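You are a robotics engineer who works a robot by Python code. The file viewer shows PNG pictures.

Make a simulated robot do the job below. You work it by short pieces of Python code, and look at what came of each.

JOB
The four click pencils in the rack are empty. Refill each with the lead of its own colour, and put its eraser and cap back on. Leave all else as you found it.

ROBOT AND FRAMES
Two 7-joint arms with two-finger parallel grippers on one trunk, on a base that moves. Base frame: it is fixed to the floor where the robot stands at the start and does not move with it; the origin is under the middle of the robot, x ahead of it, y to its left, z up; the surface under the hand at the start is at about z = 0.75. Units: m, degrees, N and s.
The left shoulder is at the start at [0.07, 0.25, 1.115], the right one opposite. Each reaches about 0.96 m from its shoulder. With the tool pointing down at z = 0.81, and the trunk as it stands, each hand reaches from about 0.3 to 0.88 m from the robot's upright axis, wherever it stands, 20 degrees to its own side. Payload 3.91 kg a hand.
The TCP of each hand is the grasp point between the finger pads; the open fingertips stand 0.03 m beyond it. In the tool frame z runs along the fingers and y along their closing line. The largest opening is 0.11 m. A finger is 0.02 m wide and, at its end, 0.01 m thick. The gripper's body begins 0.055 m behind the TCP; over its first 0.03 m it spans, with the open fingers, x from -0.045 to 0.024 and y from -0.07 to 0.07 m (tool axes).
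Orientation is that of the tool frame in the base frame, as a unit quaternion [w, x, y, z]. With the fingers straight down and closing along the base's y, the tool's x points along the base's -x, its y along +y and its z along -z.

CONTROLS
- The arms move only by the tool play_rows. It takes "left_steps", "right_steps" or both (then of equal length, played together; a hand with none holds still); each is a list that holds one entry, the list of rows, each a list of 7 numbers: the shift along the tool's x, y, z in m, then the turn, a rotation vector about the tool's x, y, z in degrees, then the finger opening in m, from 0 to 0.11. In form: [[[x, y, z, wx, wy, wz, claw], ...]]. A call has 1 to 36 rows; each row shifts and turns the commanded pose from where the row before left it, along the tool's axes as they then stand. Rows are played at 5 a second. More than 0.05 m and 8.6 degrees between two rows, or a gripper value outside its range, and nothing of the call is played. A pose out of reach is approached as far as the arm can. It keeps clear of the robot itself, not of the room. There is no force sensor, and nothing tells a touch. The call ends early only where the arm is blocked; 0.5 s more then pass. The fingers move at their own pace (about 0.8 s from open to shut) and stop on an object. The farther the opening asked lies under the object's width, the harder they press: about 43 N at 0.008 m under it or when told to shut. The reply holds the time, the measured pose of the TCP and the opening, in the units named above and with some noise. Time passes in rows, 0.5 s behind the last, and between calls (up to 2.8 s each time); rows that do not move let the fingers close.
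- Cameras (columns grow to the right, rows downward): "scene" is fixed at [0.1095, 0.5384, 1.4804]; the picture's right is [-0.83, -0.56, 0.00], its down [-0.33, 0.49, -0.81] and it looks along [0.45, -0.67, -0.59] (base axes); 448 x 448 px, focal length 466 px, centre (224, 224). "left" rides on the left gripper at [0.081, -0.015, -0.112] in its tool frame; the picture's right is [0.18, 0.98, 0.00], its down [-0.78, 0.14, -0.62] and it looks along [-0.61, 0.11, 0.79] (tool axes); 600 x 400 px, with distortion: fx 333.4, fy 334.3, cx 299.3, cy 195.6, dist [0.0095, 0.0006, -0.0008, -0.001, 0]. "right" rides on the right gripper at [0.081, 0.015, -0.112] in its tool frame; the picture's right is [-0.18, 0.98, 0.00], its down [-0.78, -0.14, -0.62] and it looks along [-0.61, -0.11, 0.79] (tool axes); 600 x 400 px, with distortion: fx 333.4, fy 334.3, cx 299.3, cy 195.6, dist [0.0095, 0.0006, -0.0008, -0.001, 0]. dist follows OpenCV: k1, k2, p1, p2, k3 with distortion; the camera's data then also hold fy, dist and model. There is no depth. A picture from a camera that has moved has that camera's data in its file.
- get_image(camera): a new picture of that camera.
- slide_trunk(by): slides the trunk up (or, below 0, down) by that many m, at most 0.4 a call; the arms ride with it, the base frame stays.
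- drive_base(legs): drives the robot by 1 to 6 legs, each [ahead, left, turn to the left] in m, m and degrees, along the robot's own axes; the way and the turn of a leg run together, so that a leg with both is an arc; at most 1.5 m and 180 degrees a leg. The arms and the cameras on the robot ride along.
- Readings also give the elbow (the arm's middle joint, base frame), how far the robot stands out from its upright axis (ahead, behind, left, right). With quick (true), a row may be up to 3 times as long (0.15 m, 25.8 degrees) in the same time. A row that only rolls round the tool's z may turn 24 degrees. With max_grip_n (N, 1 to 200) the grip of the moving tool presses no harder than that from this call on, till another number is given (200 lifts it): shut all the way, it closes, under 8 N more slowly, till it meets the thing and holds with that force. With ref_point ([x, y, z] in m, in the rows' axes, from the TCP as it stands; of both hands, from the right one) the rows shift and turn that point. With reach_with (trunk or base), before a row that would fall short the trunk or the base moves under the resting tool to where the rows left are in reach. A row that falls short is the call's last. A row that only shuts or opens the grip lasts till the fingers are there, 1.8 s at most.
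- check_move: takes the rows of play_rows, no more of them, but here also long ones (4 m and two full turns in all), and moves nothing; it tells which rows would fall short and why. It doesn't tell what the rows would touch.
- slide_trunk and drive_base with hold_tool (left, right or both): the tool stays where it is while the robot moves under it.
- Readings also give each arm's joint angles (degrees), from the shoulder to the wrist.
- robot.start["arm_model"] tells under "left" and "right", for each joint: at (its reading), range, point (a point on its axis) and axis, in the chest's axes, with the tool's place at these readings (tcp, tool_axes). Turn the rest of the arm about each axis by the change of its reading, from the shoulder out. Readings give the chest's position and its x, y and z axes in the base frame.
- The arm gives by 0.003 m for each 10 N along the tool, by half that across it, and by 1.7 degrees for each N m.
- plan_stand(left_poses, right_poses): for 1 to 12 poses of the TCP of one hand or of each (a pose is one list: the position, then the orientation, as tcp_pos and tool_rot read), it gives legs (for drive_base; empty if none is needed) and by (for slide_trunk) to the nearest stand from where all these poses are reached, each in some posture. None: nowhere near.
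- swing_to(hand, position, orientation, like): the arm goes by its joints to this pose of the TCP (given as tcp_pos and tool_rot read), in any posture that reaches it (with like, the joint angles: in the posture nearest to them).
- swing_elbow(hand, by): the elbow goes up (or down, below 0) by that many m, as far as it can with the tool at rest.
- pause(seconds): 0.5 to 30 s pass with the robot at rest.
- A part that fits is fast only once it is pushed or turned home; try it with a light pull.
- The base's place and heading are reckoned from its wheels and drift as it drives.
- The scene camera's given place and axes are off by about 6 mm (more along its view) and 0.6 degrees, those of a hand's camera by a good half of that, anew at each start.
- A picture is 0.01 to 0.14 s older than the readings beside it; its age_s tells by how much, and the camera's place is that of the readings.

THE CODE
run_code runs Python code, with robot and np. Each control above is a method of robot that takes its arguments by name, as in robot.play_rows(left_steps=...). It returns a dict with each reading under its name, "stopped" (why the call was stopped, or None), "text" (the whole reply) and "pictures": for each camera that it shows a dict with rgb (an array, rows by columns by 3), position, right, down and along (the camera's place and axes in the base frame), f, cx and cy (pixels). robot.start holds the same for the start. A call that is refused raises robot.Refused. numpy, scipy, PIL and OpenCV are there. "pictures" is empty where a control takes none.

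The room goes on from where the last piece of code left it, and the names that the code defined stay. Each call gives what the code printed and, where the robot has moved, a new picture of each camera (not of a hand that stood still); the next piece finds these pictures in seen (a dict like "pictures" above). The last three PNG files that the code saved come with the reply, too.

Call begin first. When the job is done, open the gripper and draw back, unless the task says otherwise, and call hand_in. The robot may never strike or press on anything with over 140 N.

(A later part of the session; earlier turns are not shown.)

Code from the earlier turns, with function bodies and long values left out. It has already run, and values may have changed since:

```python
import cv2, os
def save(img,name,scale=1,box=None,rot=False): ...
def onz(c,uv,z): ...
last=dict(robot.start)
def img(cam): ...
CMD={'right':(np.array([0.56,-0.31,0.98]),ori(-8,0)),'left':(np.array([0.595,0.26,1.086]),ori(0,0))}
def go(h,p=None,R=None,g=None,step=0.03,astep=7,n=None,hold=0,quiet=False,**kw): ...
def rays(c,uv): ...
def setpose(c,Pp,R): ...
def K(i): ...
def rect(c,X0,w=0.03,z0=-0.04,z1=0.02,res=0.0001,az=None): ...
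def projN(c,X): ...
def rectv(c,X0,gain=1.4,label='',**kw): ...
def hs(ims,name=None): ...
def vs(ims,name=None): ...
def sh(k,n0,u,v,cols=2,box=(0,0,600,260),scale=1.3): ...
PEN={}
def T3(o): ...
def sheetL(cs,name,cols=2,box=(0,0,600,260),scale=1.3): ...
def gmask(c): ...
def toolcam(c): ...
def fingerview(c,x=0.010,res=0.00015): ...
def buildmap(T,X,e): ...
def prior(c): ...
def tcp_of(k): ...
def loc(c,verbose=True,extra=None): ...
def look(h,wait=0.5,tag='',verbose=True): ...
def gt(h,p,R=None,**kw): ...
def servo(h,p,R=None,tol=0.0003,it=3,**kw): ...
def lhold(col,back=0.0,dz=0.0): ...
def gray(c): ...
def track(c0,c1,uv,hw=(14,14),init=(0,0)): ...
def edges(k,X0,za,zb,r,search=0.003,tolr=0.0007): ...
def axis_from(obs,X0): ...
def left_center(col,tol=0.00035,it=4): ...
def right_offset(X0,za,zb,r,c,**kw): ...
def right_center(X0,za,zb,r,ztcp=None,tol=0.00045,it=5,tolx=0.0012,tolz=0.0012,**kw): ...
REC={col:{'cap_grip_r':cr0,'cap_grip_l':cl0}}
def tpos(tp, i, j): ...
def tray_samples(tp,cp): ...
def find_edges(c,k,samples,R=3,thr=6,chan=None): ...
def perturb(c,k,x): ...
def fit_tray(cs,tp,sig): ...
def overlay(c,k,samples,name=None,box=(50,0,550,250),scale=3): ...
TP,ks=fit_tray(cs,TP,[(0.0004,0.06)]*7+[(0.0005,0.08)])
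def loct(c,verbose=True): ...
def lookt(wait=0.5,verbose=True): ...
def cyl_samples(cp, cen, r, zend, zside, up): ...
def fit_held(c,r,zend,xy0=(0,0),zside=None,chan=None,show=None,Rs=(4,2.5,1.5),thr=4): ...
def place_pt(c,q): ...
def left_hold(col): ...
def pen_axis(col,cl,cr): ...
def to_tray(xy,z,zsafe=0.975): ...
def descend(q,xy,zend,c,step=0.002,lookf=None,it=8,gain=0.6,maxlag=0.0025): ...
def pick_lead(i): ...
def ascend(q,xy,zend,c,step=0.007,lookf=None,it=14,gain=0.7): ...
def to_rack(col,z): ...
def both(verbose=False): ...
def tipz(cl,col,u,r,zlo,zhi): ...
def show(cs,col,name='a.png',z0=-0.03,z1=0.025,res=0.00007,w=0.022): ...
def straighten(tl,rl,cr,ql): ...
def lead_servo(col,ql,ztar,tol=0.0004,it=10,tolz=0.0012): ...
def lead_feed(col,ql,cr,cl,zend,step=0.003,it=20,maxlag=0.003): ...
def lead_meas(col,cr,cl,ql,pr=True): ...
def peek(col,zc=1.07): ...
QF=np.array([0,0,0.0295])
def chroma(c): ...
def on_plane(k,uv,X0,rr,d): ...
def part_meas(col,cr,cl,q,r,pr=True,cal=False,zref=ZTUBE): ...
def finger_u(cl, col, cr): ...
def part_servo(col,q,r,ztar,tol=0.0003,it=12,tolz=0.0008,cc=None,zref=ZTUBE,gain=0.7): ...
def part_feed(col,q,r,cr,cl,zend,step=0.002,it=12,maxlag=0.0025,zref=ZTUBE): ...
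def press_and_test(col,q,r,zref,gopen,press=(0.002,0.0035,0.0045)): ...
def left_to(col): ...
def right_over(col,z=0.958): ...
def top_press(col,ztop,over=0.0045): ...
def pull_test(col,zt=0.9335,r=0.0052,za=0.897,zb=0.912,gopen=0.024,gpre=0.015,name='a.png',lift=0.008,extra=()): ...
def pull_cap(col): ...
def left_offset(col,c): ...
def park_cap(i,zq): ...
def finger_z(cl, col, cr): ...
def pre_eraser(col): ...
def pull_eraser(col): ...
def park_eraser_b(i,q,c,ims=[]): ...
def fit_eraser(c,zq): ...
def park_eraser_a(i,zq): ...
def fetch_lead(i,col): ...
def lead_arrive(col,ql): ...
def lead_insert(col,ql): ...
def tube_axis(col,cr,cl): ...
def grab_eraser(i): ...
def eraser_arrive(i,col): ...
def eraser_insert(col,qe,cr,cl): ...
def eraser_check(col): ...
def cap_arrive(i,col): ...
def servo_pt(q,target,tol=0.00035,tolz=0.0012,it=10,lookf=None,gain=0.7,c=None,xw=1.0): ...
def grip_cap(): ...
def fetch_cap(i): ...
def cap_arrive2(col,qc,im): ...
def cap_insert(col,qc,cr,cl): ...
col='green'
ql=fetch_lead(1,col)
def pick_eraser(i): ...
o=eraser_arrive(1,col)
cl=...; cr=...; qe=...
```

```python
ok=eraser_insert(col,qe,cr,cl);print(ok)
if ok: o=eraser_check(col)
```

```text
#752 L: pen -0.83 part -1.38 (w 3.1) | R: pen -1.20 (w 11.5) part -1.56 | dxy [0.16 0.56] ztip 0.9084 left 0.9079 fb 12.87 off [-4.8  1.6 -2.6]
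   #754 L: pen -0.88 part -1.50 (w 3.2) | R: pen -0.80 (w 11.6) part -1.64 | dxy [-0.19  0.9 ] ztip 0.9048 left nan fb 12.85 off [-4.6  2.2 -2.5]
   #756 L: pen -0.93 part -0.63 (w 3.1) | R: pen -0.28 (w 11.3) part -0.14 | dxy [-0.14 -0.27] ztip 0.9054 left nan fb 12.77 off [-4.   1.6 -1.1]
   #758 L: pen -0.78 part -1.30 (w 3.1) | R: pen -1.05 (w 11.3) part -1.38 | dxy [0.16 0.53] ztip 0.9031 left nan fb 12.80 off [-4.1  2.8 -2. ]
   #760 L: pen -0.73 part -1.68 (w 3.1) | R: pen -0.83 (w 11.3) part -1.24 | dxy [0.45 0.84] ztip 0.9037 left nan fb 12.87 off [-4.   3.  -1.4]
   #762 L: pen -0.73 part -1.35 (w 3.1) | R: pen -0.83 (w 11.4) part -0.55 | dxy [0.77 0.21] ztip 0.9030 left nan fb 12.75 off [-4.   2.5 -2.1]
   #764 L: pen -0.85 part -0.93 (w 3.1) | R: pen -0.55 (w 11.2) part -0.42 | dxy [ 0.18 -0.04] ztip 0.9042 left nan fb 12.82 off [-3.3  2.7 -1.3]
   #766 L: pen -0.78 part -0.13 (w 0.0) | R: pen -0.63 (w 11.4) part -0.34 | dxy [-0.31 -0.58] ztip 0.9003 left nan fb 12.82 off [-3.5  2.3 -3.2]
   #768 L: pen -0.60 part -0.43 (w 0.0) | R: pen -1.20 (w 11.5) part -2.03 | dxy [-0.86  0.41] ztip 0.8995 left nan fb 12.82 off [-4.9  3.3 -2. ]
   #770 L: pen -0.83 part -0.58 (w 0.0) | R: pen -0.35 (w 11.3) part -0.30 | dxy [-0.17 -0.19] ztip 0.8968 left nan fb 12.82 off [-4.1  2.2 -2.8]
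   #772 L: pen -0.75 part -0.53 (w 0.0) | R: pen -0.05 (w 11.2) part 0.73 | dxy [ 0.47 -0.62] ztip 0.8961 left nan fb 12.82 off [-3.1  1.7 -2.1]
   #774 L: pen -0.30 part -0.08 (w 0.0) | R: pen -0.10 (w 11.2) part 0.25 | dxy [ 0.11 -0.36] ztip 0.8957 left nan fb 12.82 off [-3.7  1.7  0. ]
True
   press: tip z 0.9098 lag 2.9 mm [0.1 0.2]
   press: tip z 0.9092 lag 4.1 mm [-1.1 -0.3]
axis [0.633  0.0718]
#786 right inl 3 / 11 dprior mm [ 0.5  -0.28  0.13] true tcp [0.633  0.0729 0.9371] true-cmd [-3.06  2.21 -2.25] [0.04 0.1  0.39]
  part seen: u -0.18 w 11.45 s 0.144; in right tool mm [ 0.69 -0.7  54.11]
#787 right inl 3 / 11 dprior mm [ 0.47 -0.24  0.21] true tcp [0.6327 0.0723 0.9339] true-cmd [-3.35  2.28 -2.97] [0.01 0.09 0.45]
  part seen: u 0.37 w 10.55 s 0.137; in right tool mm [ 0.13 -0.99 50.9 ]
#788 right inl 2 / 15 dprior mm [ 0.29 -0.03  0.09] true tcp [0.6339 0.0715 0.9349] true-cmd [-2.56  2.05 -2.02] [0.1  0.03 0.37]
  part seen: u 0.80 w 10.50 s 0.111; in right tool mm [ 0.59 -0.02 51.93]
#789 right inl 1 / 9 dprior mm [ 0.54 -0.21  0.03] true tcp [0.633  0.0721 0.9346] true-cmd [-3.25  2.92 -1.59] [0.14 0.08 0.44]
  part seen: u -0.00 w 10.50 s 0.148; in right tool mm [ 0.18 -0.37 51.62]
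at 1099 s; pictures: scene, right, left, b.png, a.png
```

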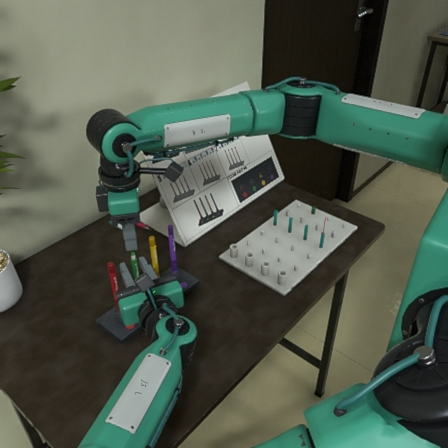

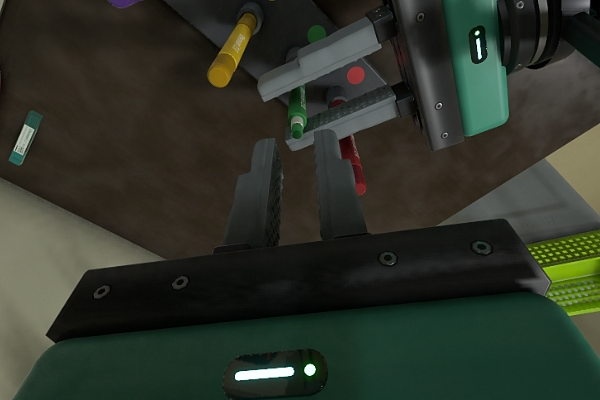

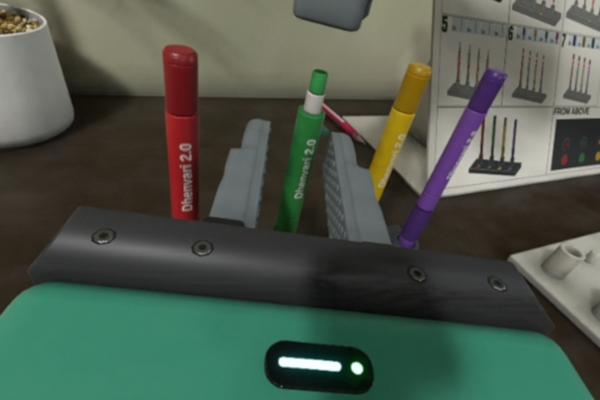

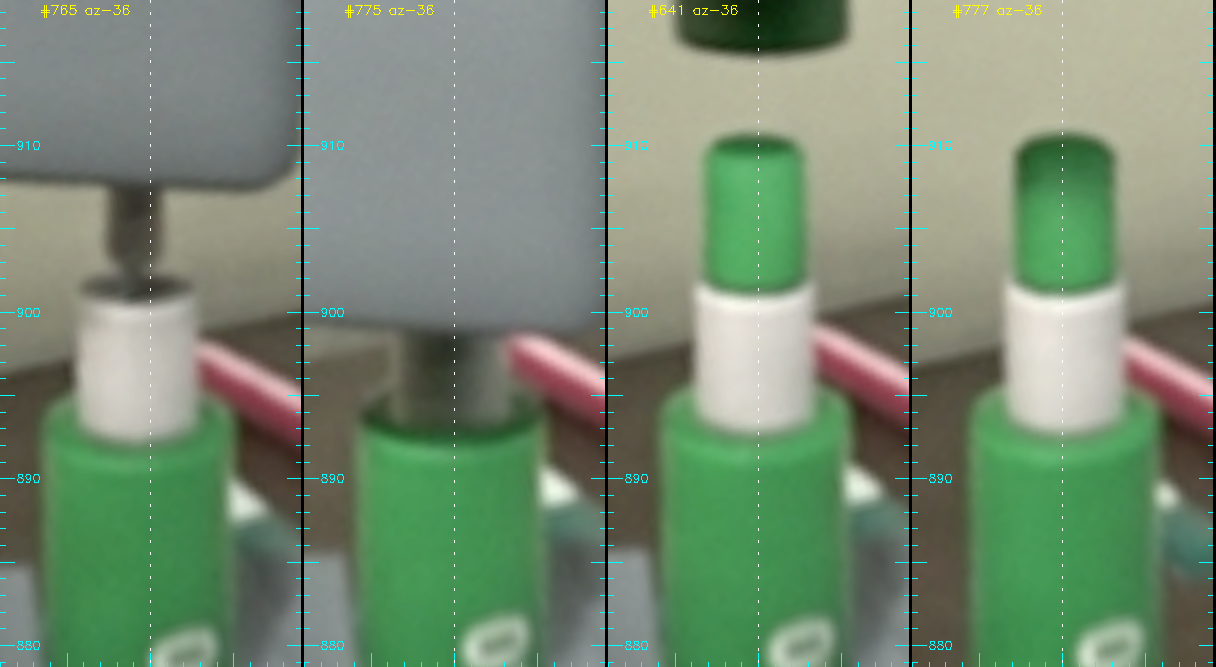

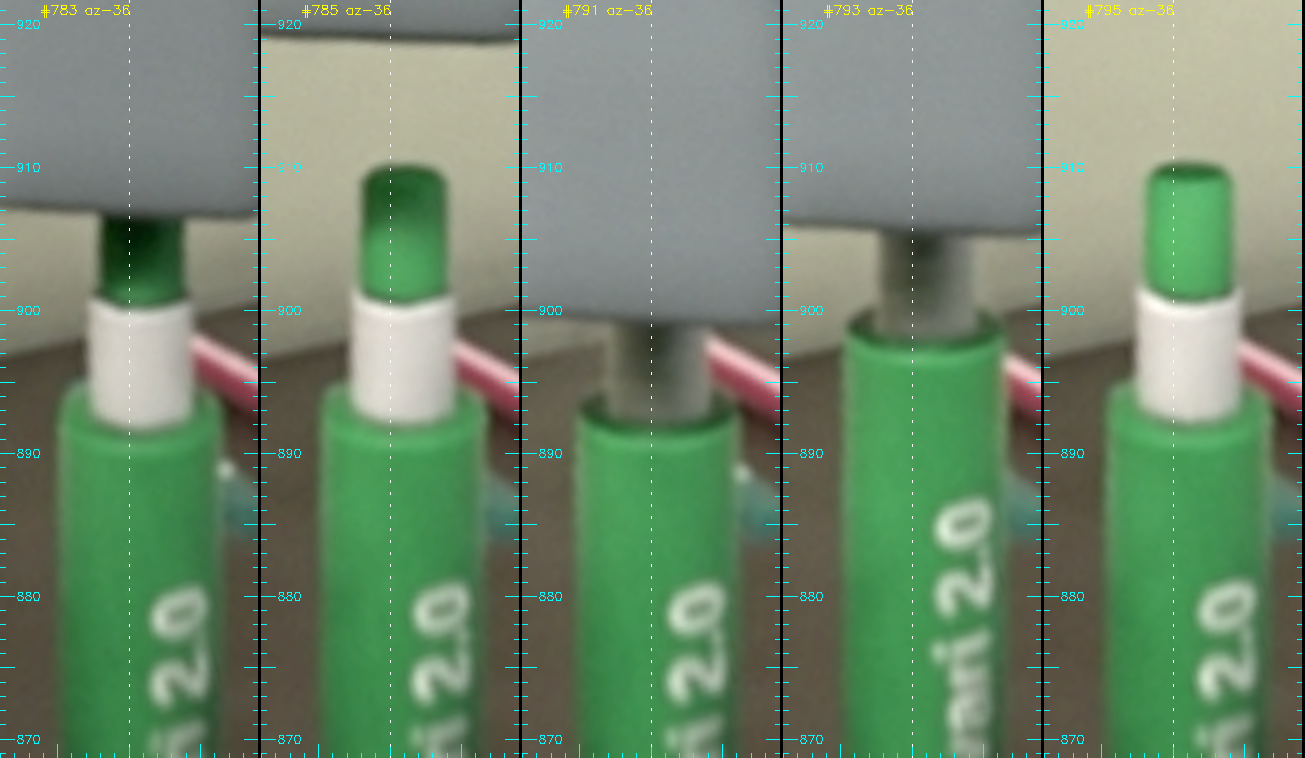

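```python
o=cap_arrive(1,col)
if o: qc,cr,cl=o;print(qc)
```

```text
#796 err mm [ 0.15 -0.47 10.62] off [ 1.6  0.2 -2.9]
   #797 err mm [-0.13 -0.45  1.24] off [ 1.4 -0.1 -2.7]
   #797 err mm [-0.13 -0.45 16.44] off [ 1.4 -0.1 -2.7]
   #798 err mm [0.68 0.31 3.15] off [ 2.2  0.3 -1.2]
   #799 err mm [-0.53 -0.77 -0.51] off [ 1.4 -0.6 -2. ]
   #800 err mm [ 0.02 -0.4  -0.74] off [ 1.6 -0.7 -2.2]
#801 tray n 100 med 0.29 dprior [ 1.94 -0.09  0.09] true tcp [ 0.485  -0.4387  0.7972] true-cmd [ 2.22 -0.62 -1.65] [-0.03 -0.07  1.01]
width 0.0101
   #802 xy err [0.35 0.53] z 0.7607 off [ 2.5 -0.1 -2.9]
   #803 xy err [-0.28  0.07] z 0.7653 off [ 2.1 -0.2 -2.4]
   #804 xy err [-0.76 -0.25] z 0.7695 off [ 1.5 -0.5 -2.1]
#805 tray n 119 med 0.22 dprior [ 0.08 -1.15 -0.17] true tcp [ 0.4843 -0.4403  0.8175] true-cmd [ 1.54 -1.73 -3.31] [-0.02 -0.08  0.94]
  held at tool mm [0.6  0.15] n 13 med 0.11
#806 left inl 75 / 112 dprior mm [-0.36  0.09  0.38] true tcp [0.6221 0.0789 0.8683] true-cmd [-1.34 -1.56  0.67] [-0.33 -0.06  0.13]
  barrel seen: u 0.65 w 10.90; in left tool mm [19.66  0.6  13.94]
#807 left inl 72 / 115 dprior mm [-0.35  0.4   0.2 ] true tcp [0.6221 0.0792 0.8681] true-cmd [-1.01 -0.7   0.48] [-0.36 -0.05  0.11]
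  barrel seen: u 0.42 w 10.95; in left tool mm [19.83  0.66 14.12]
#808 left inl 84 / 120 dprior mm [-0.34 -0.05  0.44] true tcp [0.6221 0.0788 0.8684] true-cmd [-0.65 -0.55  0.73] [-0.33 -0.02  0.13]
  barrel seen: u 0.75 w 10.90; in left tool mm [19.6   0.6  13.83]
#809 left inl 68 / 99 dprior mm [0.34 0.61 0.21] true tcp [0.6211 0.0787 0.8692] true-cmd [-1.37 -0.1   1.56] [-0.34 -0.04  0.18]
  barrel seen: u 0.90 w 11.00; in left tool mm [18.76  0.15 14.68]
  left width 0.0097
#810 right inl 1 / 16 dprior mm [0.21 0.51 0.13] true tcp [0.6311 0.0718 0.9597] true-cmd [-5.92  2.26 -1.68] [-0.02 -0.12  0.8 ]
#811 left inl 79 / 110 dprior mm [ 0.32 -0.3   0.61] true tcp [0.6211 0.0788 0.8689] true-cmd [-1.34  0.04  1.27] [-0.2   0.13  0.19]
   cal dR -0.07 dL 0.18
   #810 L: pen 0.15 part 2.65 (w 10.4) | R: pen -0.85 (w 11.4) part -1.60 | dxy [-2.74 -1.04] ztip 0.9205 left 0.9203 fb 9.70 off [-5.9  2.3 -1.7]
[0.0006 0.0001 0.0392]
at 1135 s; pictures: scene, right, left, a.png
```

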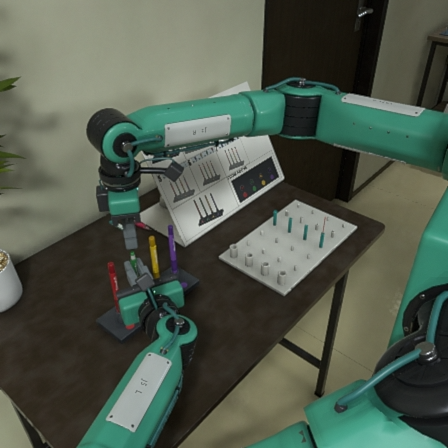

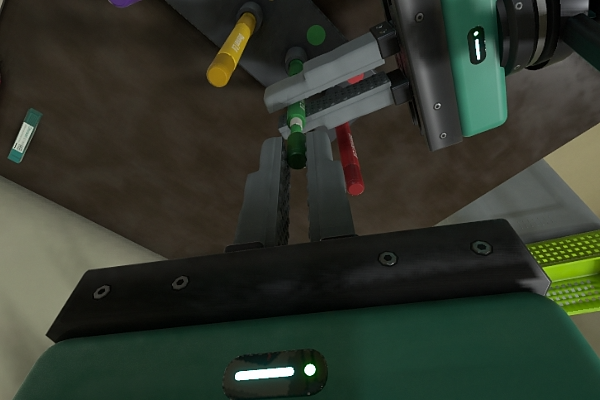

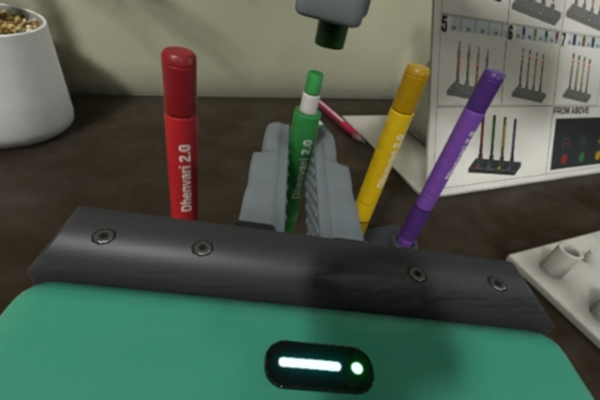

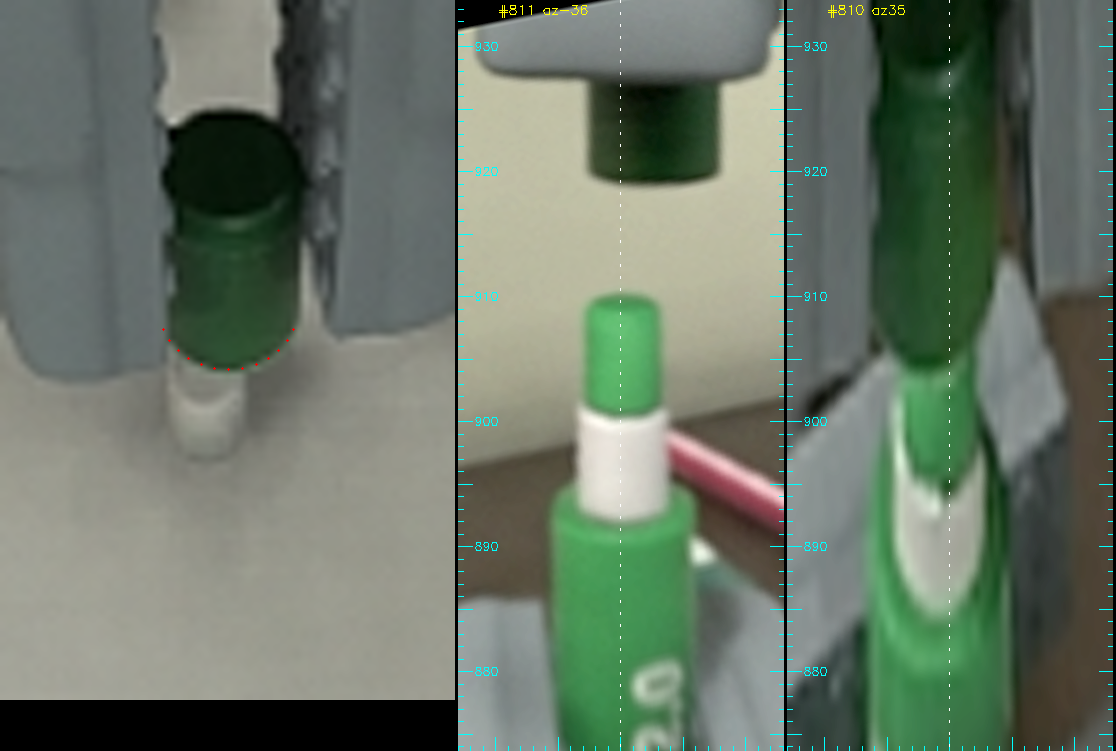

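```python
cr,cl,ok=part_servo(col,qc,0.0052,0.916,tol=0.0009,tolz=0.0015,cc=(cr,cl),zref=0.9005,it=5)
ok=cap_insert(col,qc,cr,cl);print(ok)
if ok:
    cp=top_press(col,0.9139)
    o=pull_test(col,extra=(cp,))
```

```text
#810 L: pen 0.15 part 2.65 (w 10.4) | R: pen -0.85 (w 11.4) part -1.60 | dxy [-2.74 -1.04] ztip 0.9205 left 0.9203 fb 9.70 off [-5.9  2.3 -1.7]
   #812 L: pen -0.08 part 0.25 (w 10.3) | R: pen -0.68 (w 11.3) part -0.70 | dxy [-0.3  -0.18] ztip 0.9171 left 0.9169 fb 14.45 off [-4.2  3.1 -1.8]
   #812 L: pen -0.08 part 0.25 (w 10.3) | R: pen -0.68 (w 11.3) part -0.70 | dxy [-0.3  -0.18] ztip 0.9171 left 0.9169 fb 14.45 off [-4.2  3.1 -1.8]
   #814 L: pen 0.07 part 0.17 (w 10.2) | R: pen -0.93 (w 11.4) part -0.34 | dxy [ 0.41 -0.42] ztip 0.9124 left 0.9113 fb 14.42 off [-4.8  2.2 -2.6]
   #816 L: pen -0.03 part 0.50 (w 10.3) | R: pen -0.83 (w 11.4) part -0.56 | dxy [-0.22 -0.48] ztip 0.9125 left 0.9121 fb 14.40 off [-5.   1.8 -2.6]
   #818 L: pen 0.17 part -0.08 (w 10.2) | R: pen -0.83 (w 11.5) part -0.74 | dxy [0.29 0.1 ] ztip 0.9131 left 0.9131 fb 14.47 off [-4.5  2.2 -1.9]
   #820 L: pen -0.03 part 0.02 (w 10.2) | R: pen -1.03 (w 11.5) part -0.39 | dxy [ 0.5  -0.42] ztip 0.9129 left 0.9120 fb 14.42 off [-4.3  1.8 -1.2]
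   #822 L: pen -0.18 part -1.00 (w 10.3) | R: pen -1.33 (w 11.4) part -1.92 | dxy [0.2  0.86] ztip 0.9112 left 0.9102 fb 14.60 off [-4.4  3.1 -2.2]
   #824 L: pen 0.07 part -0.00 (w 10.2) | R: pen -0.23 (w 11.5) part -0.07 | dxy [ 0.2  -0.05] ztip 0.9119 left 0.9112 fb 14.40 off [-3.9  1.7 -2.1]
   #826 L: pen -0.03 part -0.15 (w 10.3) | R: pen -0.78 (w 11.4) part -1.21 | dxy [-0.26  0.34] ztip 0.9084 left 0.9080 fb 14.55 off [-4.2  2.7 -2.6]
   #828 L: pen -0.30 part -0.80 (w 10.1) | R: pen -0.88 (w 11.3) part -0.19 | dxy [ 1.01 -0.12] ztip 0.9063 left 0.9055 fb 14.45 off [-3.   2.6 -1.8]
   #830 L: pen 0.02 part 0.30 (w 10.1) | R: pen -0.85 (w 11.4) part -0.30 | dxy [ 0.23 -0.51] ztip 0.9036 left nan fb 14.35 off [-3.4  2.  -1.9]
   #832 L: pen -0.18 part -0.53 (w 10.2) | R: pen -1.08 (w 11.5) part -1.88 | dxy [-0.39  0.71] ztip 0.9018 left nan fb 14.67 off [-3.8  3.4 -1.7]
   #834 L: pen 0.25 part 0.37 (w 0.0) | R: pen -0.85 (w 11.4) part -1.08 | dxy [-0.3   0.07] ztip 0.8991 left nan fb 14.67 off [-3.8  2.8 -2.4]
   #836 L: pen 0.05 part 0.32 (w 0.0) | R: pen -0.93 (w 11.7) part -1.32 | dxy [-0.57  0.08] ztip 0.8970 left nan fb 14.67 off [-4.5  2.8 -2.5]
   #838 L: pen 0.10 part 0.92 (w 0.0) | R: pen -0.40 (w 11.4) part -0.37 | dxy [-0.68 -0.52] ztip 0.8952 left nan fb 14.67 off [-3.8  2.4 -2.3]
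   #840 L: pen -0.00 part 0.02 (w 0.0) | R: pen -0.73 (w 11.5) part -0.63 | dxy [ 0.06 -0.08] ztip 0.8941 left nan fb 14.67 off [-4.1  2.5 -2.3]
   #842 L: pen 0.35 part -0.13 (w 0.0) | R: pen -0.93 (w 11.4) part -0.97 | dxy [0.37 0.32] ztip 0.8940 left nan fb 14.67 off [-4.5  2.6  0. ]
True
   press: tip z 0.9140 lag 2.9 mm [0.3 1.7]
   press: tip z 0.9143 lag 5.0 mm [-0.9  1.3]
axis [0.6339 0.0721]
#854 right inl 3 / 10 dprior mm [ 0.18 -0.28  0.15] true tcp [0.634  0.0725 0.9363] true-cmd [-2.9   3.44 -2.08] [-0.22  0.14  0.69]
  part seen: u 0.27 w 10.55 s 0.276; in right tool mm [ 0.26 -0.46 31.8 ]
#855 right inl 9 / 17 dprior mm [ 0.58 -0.44  0.36] true tcp [0.6342 0.0717 0.934 ] true-cmd [-2.84  2.95 -2.14] [-0.21  0.14  0.67]
  part seen: u 0.25 w 10.40 s 0.280; in right tool mm [-0.23  0.26 29.5 ]
at 1188 s; pictures: scene, right, left, b.png, a.png
```

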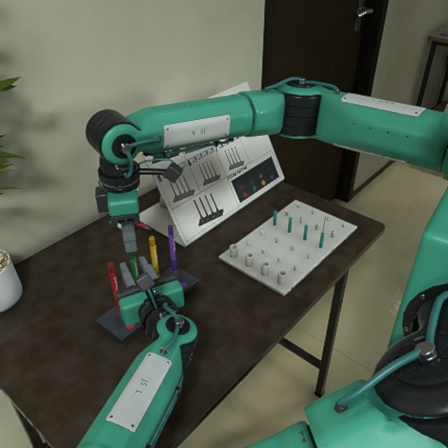

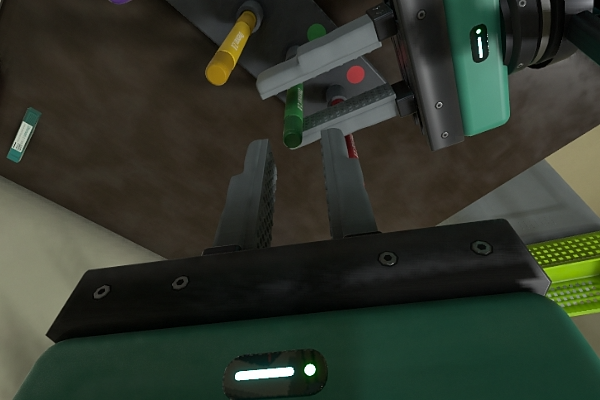

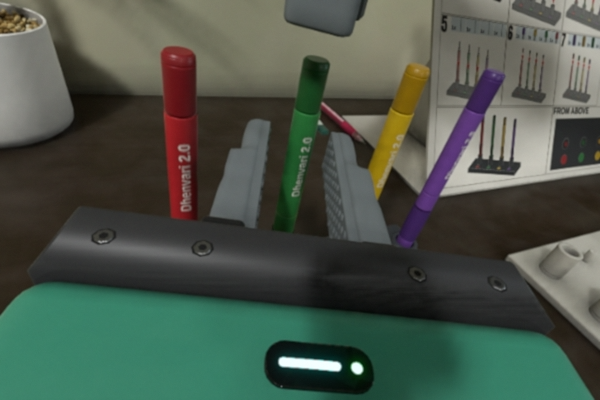

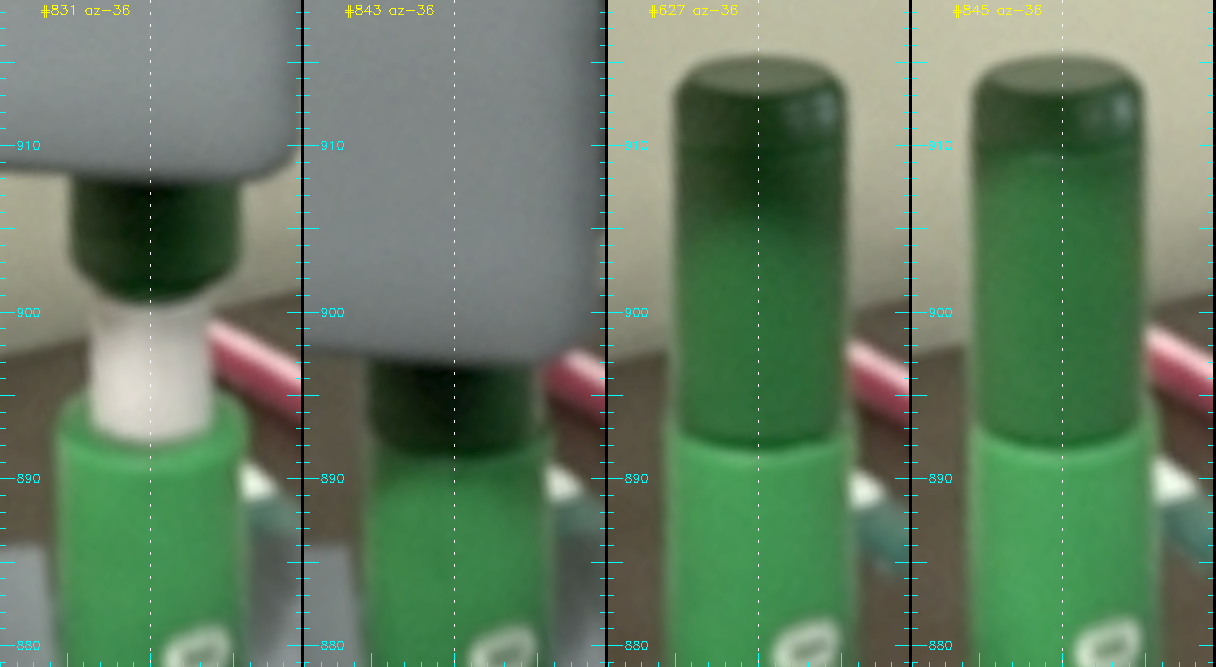

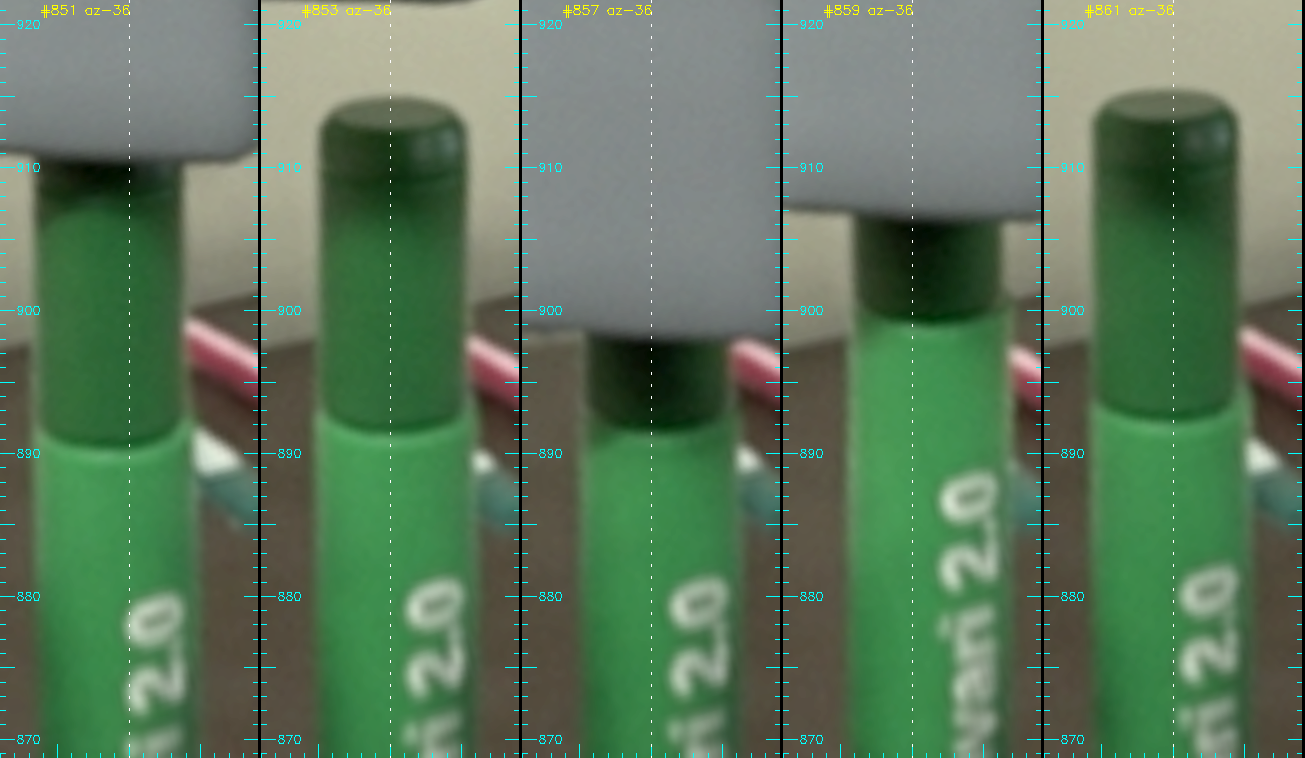

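```python
print('pot base front',onz(K(19),(75,139),0.751),onz(K(17),(135,65),0.751))
Sc=img('scene')
for uv in [(24,156),(21,78),(10,188)]:
    print(uv,[np.round(onz(Sc,uv,z),2) for z in (0.95,1.05,1.15,1.25)])
save(Sc['rgb'],'a.png',3,(0,40,200,340))
```

```text
pot base front [0.8766 0.2207 0.751 ] [0.8762 0.2329 0.751 ]
(24, 156) [array([ 1.06, -0.02,  0.95]), array([0.88, 0.09, 1.05]), array([0.7 , 0.19, 1.15]), array([0.52, 0.3 , 1.25])]
(21, 78) [array([ 1.54, -0.36,  0.95]), array([ 1.27, -0.19,  1.05]), array([ 1.  , -0.02,  1.15]), array([0.73, 0.15, 1.25])]
(10, 188) [array([0.97, 0.09, 0.95]), array([0.8 , 0.17, 1.05]), array([0.64, 0.26, 1.15]), array([0.48, 0.34, 1.25])]
at 1188 s; pictures: a.png
```

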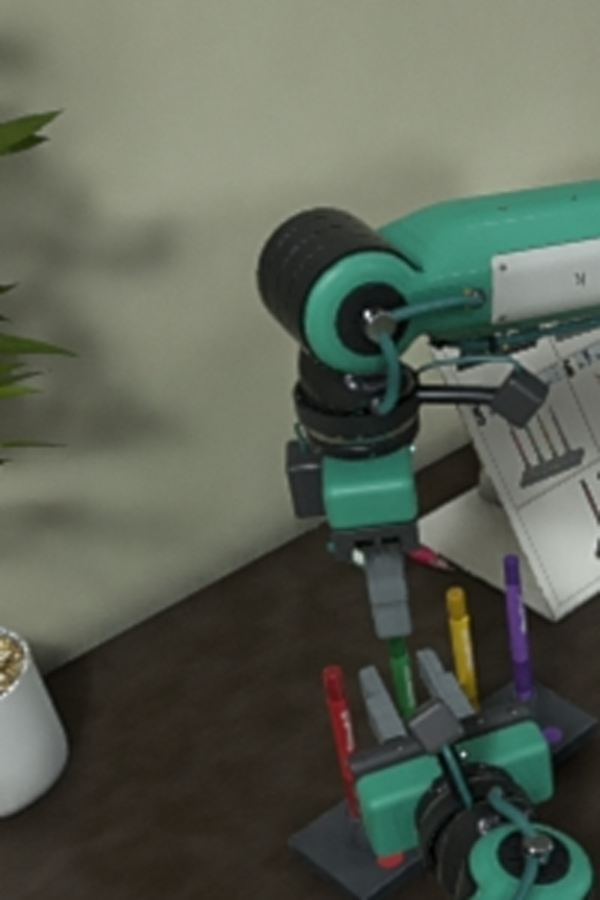

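```python
col='red';REC[col]={}
go('right',CMD['right'][0]+[0,0,0.02],quiet=True)
left_to(col);print(last['left_joint angles'])
zq=pull_cap(col);print(last['right_joint angles'])
```

```text
#862 left inl 78 / 108 dprior mm [ 0.44 -0.54 -0.06] true tcp [0.5903 0.1505 0.868 ] true-cmd [ 0.31 -0.76  0.81] [-0.24  0.15  0.18]
#863 left inl 49 / 83 dprior mm [ 0.75 -0.69 -0.14] true tcp [0.6269 0.1286 0.8691] true-cmd [-0.34 -0.91  1.88] [-0.26  0.17  0.14]
  barrel seen: u 0.02 w 11.55; in left tool mm [18.93 -0.29 15.48]
[55.8, 49.7, -87.9, 112.5, -47.7, -38.3, -68.0]
#864 right inl 5 / 13 dprior mm [-0.29  0.09 -0.08] true tcp [0.6368 0.1211 0.9582] true-cmd [-5.71  1.31 -2.78] [-0.08 -0.13  0.7 ]
#865 left inl 60 / 90 dprior mm [ 0.46 -0.97 -0.05] true tcp [0.6265 0.1283 0.8687] true-cmd [-0.72 -1.28  1.47] [-0.25  0.17  0.2 ]
#866 left inl 56 / 82 dprior mm [ 0.42 -0.98 -0.02] true tcp [0.6264 0.1282 0.8687] true-cmd [-0.77 -1.34  1.5 ] [-0.24  0.17  0.2 ]
  barrel seen: u 0.42 w 11.55; in left tool mm [19.31 -0.47 15.6 ]
  left width 0.0098
axis [0.6399 0.1217]
#869 right inl 2 / 8 dprior mm [0.29 0.12 0.11] true tcp [0.6404 0.1228 0.9357] true-cmd [-5.23  2.46 -3.12] [-0.11 -0.13  0.67]
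  part seen: u 0.35 w 10.50 s 0.334; in right tool mm [ 1.22 -0.72 31.16]
#870 right inl 1 / 8 dprior mm [ 0.66 -0.56  0.19] true tcp [0.64   0.1226 0.9341] true-cmd [-5.4   3.15 -2.68] [-0.11 -0.15  0.7 ]
  part seen: u -0.40 w 10.60 s 0.326; in right tool mm [ 0.61 -0.09 29.63]
width 0.01
#875 right inl 5 / 12 dprior mm [ 0.73 -0.09  0.2 ] true tcp [0.641  0.1226 0.9591] true-cmd [-4.37  3.15 -1.67] [-0.31  0.09  0.7 ]
#876 left inl 51 / 77 dprior mm [-0.06 -0.03 -0.39] true tcp [0.6269 0.1284 0.8689] true-cmd [-0.27 -1.13  1.72] [-0.33  0.21  0.14]
cap z in tool: by grip 0.0399 by left 0.0396
[89.8, -3.3, -84.2, 62.8, -93.2, 95.2, -159.7]
at 1213 s; pictures: scene, right, left, a.png
```

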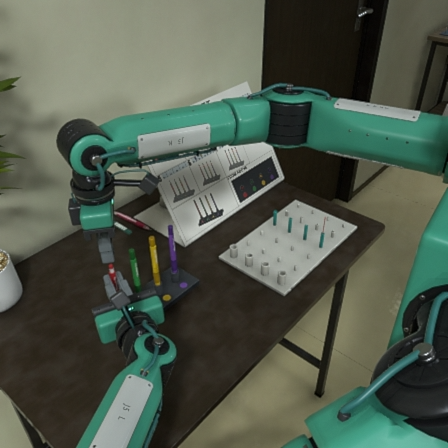

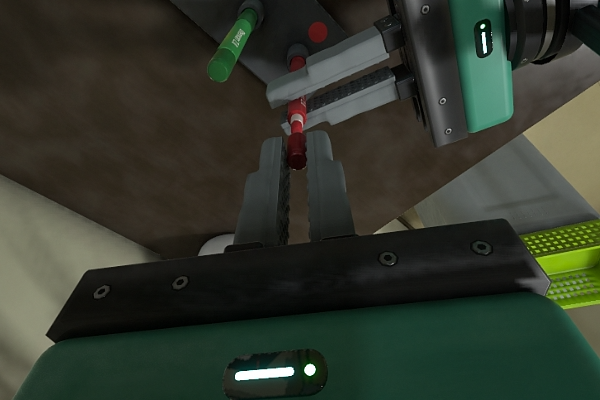

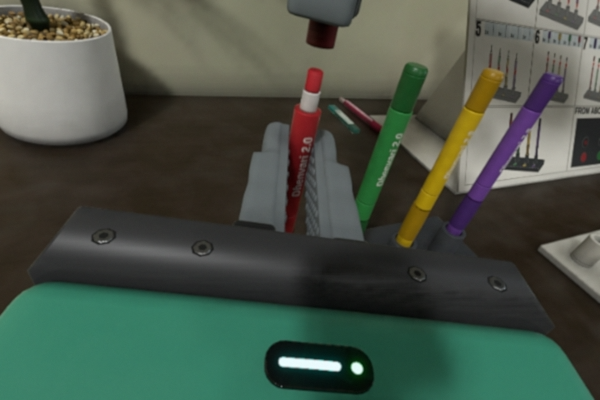

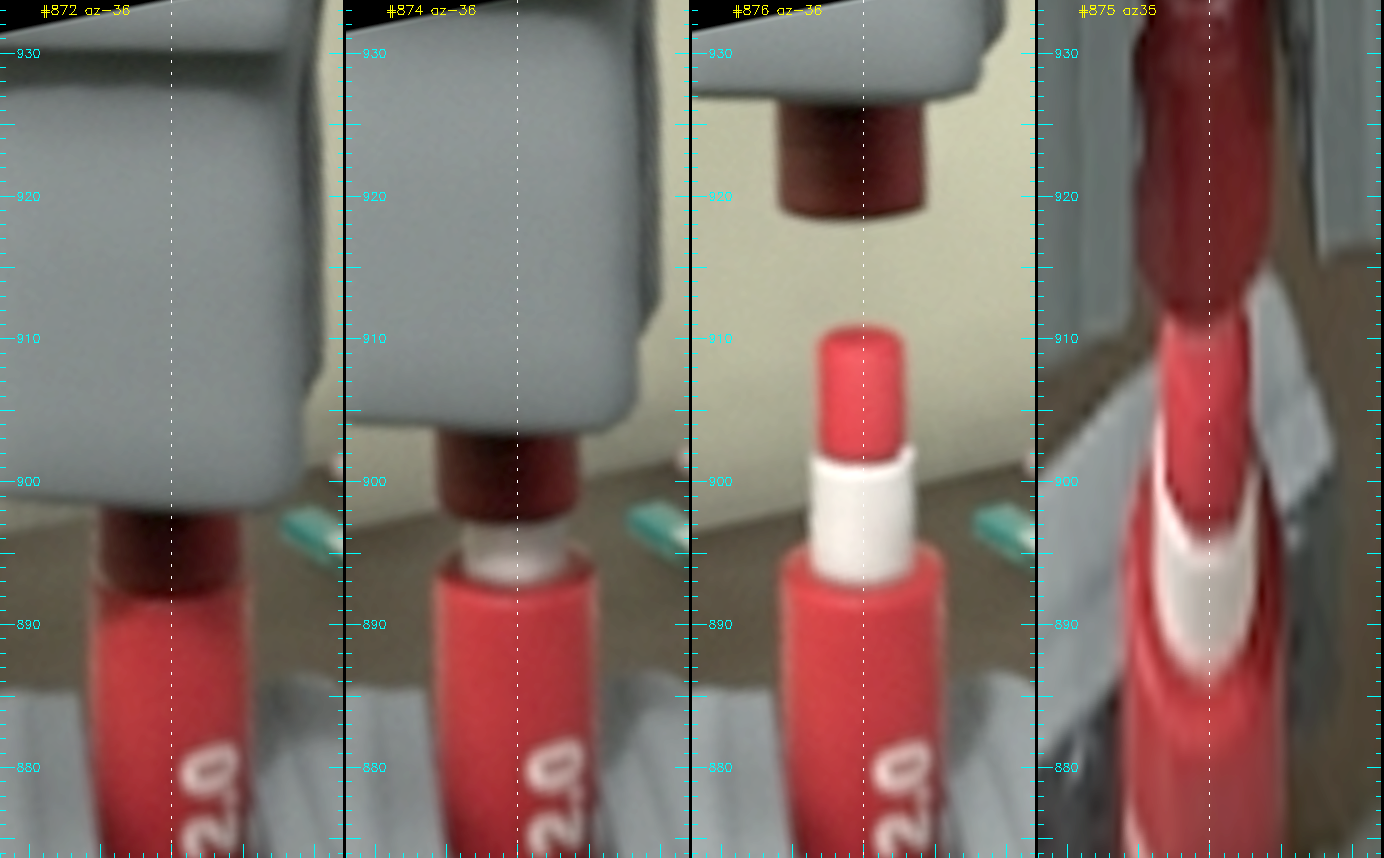

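```python
OFFR=np.array([-0.0045,0.0025,-0.0025])
ok=park_cap(1,zq-0.0002);print(ok)
if ok:
    os.replace('a.png','b.png')
    cr,cl=pre_eraser(col)
```

```text
#877 tray n 120 med 0.22 dprior [ 0.27 -0.96 -0.06] true tcp [ 0.4849 -0.4426  0.8284] true-cmd [ 1.99 -3.55 -3.1 ] [0.04 0.05 1.03]
[66.3, 77.0, -78.3, 112.0, -99.2, 81.2, -138.6]
  held at tool mm [0.21 0.14] n 13 med 0.08
   #877 err mm [ 0.26 -4.06 15.9 ] off [ 2.  -3.6 -3.1]
   #878 err mm [0.16 1.24 2.22] off [ 2.1 -1.9 -2.5]
   #879 err mm [-0.42  0.91  0.15] off [ 1.6 -1.4 -3. ]
   #880 err mm [0.4  0.39 0.19] off [ 2.1 -1.2 -3. ]
  held at tool mm [0.15 0.28] n 13 med 0.12
   #880 err mm [0.48 0.52 4.69] off [ 2.1 -1.2 -3. ]
   #881 err mm [ 0.42 -0.55  0.49] off [ 2.4 -2.  -2.9]
   #882 err mm [0.16 0.57 0.37] off [ 2.5 -1.2 -3.1]
   #883 err mm [-0.38  0.33  0.15] off [ 2.  -1.1 -3.3]
   #884 err mm [ 0.54 -0.2   0.01] off [ 2.7 -1.4 -3.4]
   #885 err mm [ 0.54 -0.19 -0.01] off [ 3.1 -1.5 -3.4]
   #886 err mm [ 0.27  0.88 -0.18] off [ 3.2 -0.6 -3.6]
   #887 err mm [ 0.07 -0.23 -0.28] off [ 3.1 -1.  -3.7]
   #888 xy err [-0.79  0.39] z 0.7658 off [ 2.3 -0.6 -3.7]
   #889 xy err [-0.1   0.59] z 0.7640 off [ 2.5 -0.1 -2.9]
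   #890 xy err [-0.13 -0.34] z 0.7616 off [ 2.5 -0.7 -2.8]
   #891 xy err [ 0.12 -0.03] z 0.7605 off [ 2.7 -0.6 -1.5]
   #892 xy err [0.24 0.22] z 0.7590 off [ 2.8 -0.4 -1.5]
  held at tool mm [0.28 0.24] n 13 med 0.05
#893 tray n 110 med 0.21 dprior [ 0.83 -0.62  0.31] true tcp [ 0.484  -0.4387  0.8371] true-cmd [ 2.03 -0.65 -2.94] [0.03 0.1  1.01]
True
#894 left inl 55 / 77 dprior mm [ 0.56 -0.05  0.03] true tcp [0.6269 0.1286 0.8687] true-cmd [-0.33 -0.96  1.55] [-0.15  0.05  0.1 ]
  barrel seen: u 0.27 w 11.55; in left tool mm [19.25 -0.15 15.44]
  left width 0.0098
axis [0.6401 0.1215]
#897 right inl 2 / 7 dprior mm [-0.05 -0.2  -0.06] true tcp [0.6398 0.1226 0.935 ] true-cmd [-4.94  4.25 -3.23] [ 0.16 -0.02  0.52]
  part seen: u -1.35 w 11.50 s 0.185; in right tool mm [ 0.5   0.27 52.02]
#898 right inl 5 / 7 dprior mm [-0.03 -0.77 -0.02] true tcp [0.6396 0.1213 0.934 ] true-cmd [-4.72  3.06 -2.85] [ 0.1  -0.02  0.49]
  part seen: u -0.10 w 11.40 s 0.182; in right tool mm [-0.35 -0.12 51.02]
#899 right inl 4 / 10 dprior mm [ 0.25 -0.03  0.07] true tcp [0.6399 0.1217 0.9327] true-cmd [-4.71  3.33 -3.59] [0.18 0.02 0.48]
  part seen: u 0.02 w 11.55 s 0.183; in right tool mm [ 0.15 -0.41 49.71]
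#900 right inl 2 / 10 dprior mm [ 0.59 -0.08  0.18] true tcp [0.6398 0.1209 0.9346] true-cmd [-4.98  2.82 -2.18] [0.17 0.02 0.5 ]
  part seen: u -0.23 w 11.35 s 0.192; in right tool mm [-0.57  0.29 51.6 ]
#901 right inl 4 / 12 dprior mm [ 0.13 -0.16  0.04] true tcp [0.6395 0.1215 0.934 ] true-cmd [-5.41  3.01 -1.71] [0.12 0.03 0.48]
  part seen: u -0.35 w 11.30 s 0.183; in right tool mm [-0.4  -0.2  51.02]
#902 right inl 4 / 10 dprior mm [ 0.18 -0.09  0.05] true tcp [0.6395 0.1216 0.9341] true-cmd [-5.71  3.05 -1.02] [0.13 0.03 0.49]
  part seen: u -0.25 w 11.40 s 0.170; in right tool mm [-0.28 -0.39 51.14]
#903 right inl 3 / 10 dprior mm [ 0.2  -0.31  0.05] true tcp [0.6404 0.1208 0.9325] true-cmd [-5.1   2.3  -2.03] [ 0.15 -0.01  0.48]
  part seen: u -0.28 w 11.35 s 0.167; in right tool mm [-0.15  0.88 49.46]
#904 right inl 2 / 11 dprior mm [ 0.29 -0.18  0.11] true tcp [0.6397 0.1227 0.9332] true-cmd [-5.43  3.62 -2.01] [ 0.13 -0.01  0.54]
  part seen: u -0.80 w 11.60 s 0.172; in right tool mm [ 0.55 -0.37 50.15]
#905 left inl 51 / 84 dprior mm [ 0.43 -0.29 -0.2 ] true tcp [0.6269 0.1285 0.8687] true-cmd [-0.33 -1.06  1.55] [-0.13 -0.07  0.08]
finger z [np.float64(0.9029798995956176), np.float64(0.9022843776516379)]
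at 1264 s; pictures: scene, right, left, b.png, a.png
```

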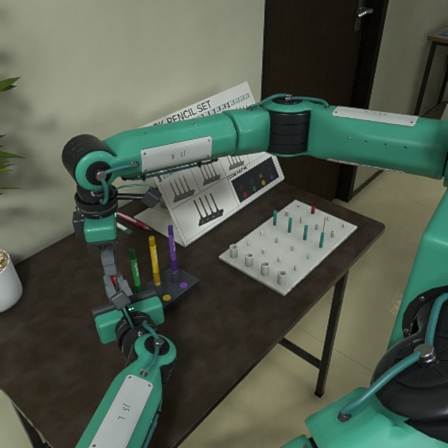

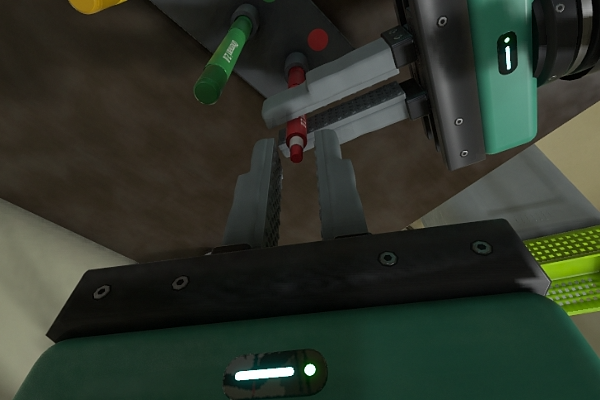

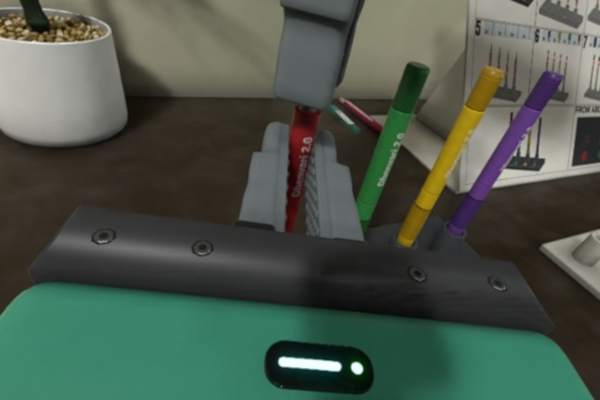

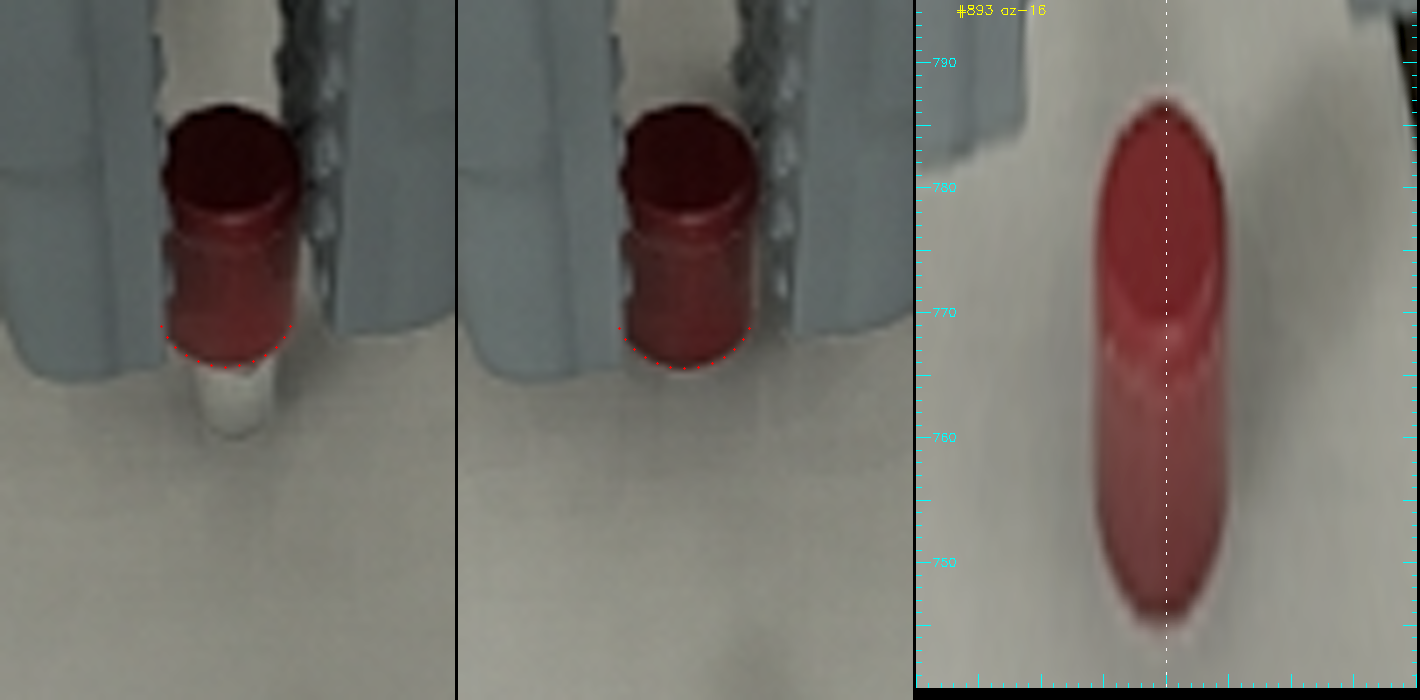

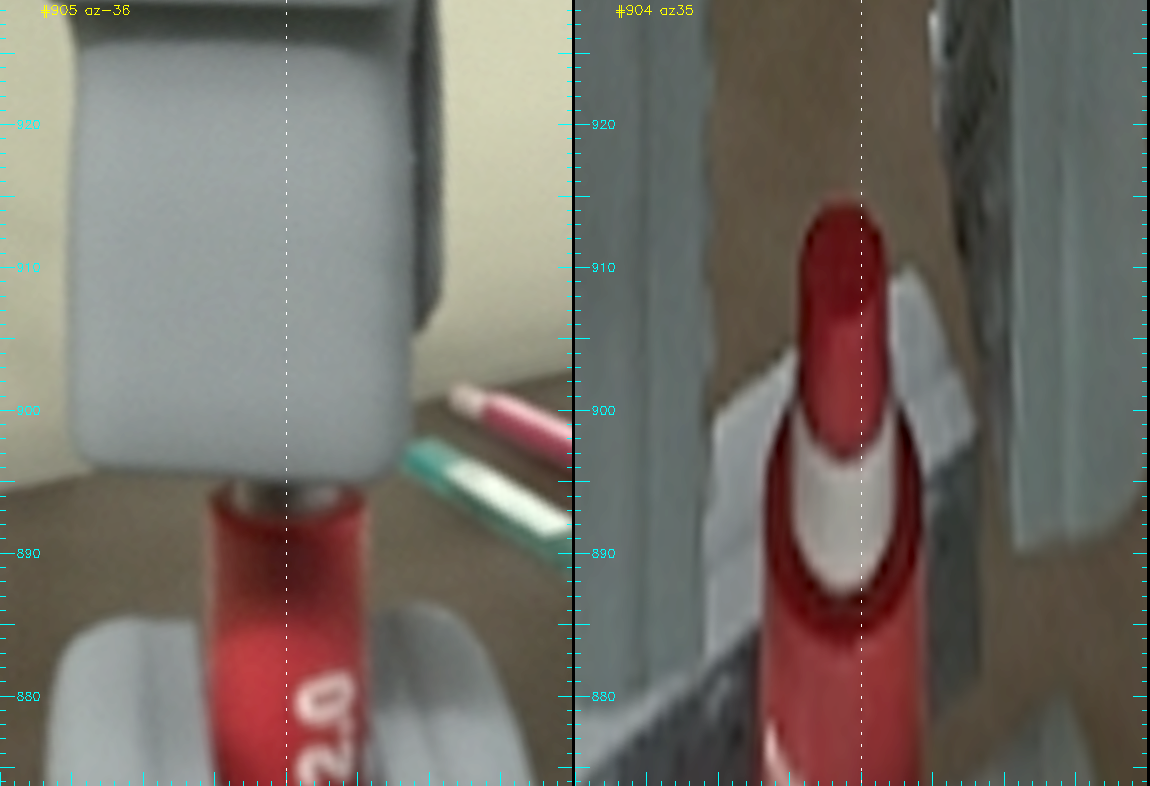

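```python
cr=right_center(np.r_[PEN[col][:2],0.9],0.878,0.888,0.0056,0.9341,tolz=0.0005,it=10,tolr=0.0005,tolx=0.002)
cl=look('left',wait=0);fz=finger_z(cl,col,cr);print(fz)
if 0.9027<np.mean(fz)<0.9047:
    zq=pull_eraser(col);print(zq)
```

```text
#906 right inl 6 / 14 dprior mm [ 0.59 -0.48  0.2 ] true tcp [0.6401 0.1223 0.9331] true-cmd [-5.08  3.27 -2.02] [ 0.12 -0.03  0.55]
  part seen: u -0.75 w 11.60 s 0.174; in right tool mm [ 0.36 -0.35 50.14]
#907 right inl 2 / 7 dprior mm [ 0.47 -0.5   0.16] true tcp [0.6399 0.1223 0.9331] true-cmd [-5.19  3.6  -2.83] [ 0.12 -0.02  0.54]
  part seen: u -0.78 w 11.65 s 0.164; in right tool mm [ 0.26 -0.39 50.1 ]
#908 right inl 6 / 12 dprior mm [ 0.4  -0.05  0.15] true tcp [0.6399 0.122  0.9336] true-cmd [-5.33  3.63 -3.13] [0.18 0.01 0.47]
  part seen: u -0.53 w 11.55 s 0.160; in right tool mm [ 0.06 -0.55 50.59]
#909 right inl 5 / 12 dprior mm [-0.13  0.74 -0.04] true tcp [0.641  0.1216 0.9347] true-cmd [-4.46  3.5  -2.44] [0.22 0.   0.49]
  part seen: u -0.48 w 11.35 s 0.173; in right tool mm [ 0.59  0.48 51.69]
#910 right inl 4 / 12 dprior mm [ 0.41 -0.35  0.14] true tcp [0.6402 0.1215 0.9338] true-cmd [-4.7   3.45 -2.9 ] [0.19 0.   0.57]
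  part seen: u -0.48 w 11.45 s 0.210; in right tool mm [-0.05  0.02 50.76]
#911 left inl 53 / 82 dprior mm [ 0.43 -0.39 -0.23] true tcp [0.6269 0.1284 0.8687] true-cmd [-0.33 -1.15  1.52] [-0.12 -0.09  0.09]
[np.float64(0.9050231532157627), np.float64(0.9042841917078432)]
width 0.0044
#916 right inl 5 / 13 dprior mm [ 0.15 -0.23  0.04] true tcp [0.6396 0.1212 0.9548] true-cmd [-5.28  3.22 -2.82] [ 0.07 -0.13  0.44]
#917 left inl 52 / 80 dprior mm [ 0.35 -0.31 -0.38] true tcp [0.6268 0.1285 0.8686] true-cmd [-0.4  -1.08  1.37] [-0.14 -0.12  0.09]
stem tip z 0.9155, finger z [0.9251 0.9242] by grip 0.0381 by tcp 0.0393
0.03892587599280384
at 1277 s; pictures: scene, right, a.png
```

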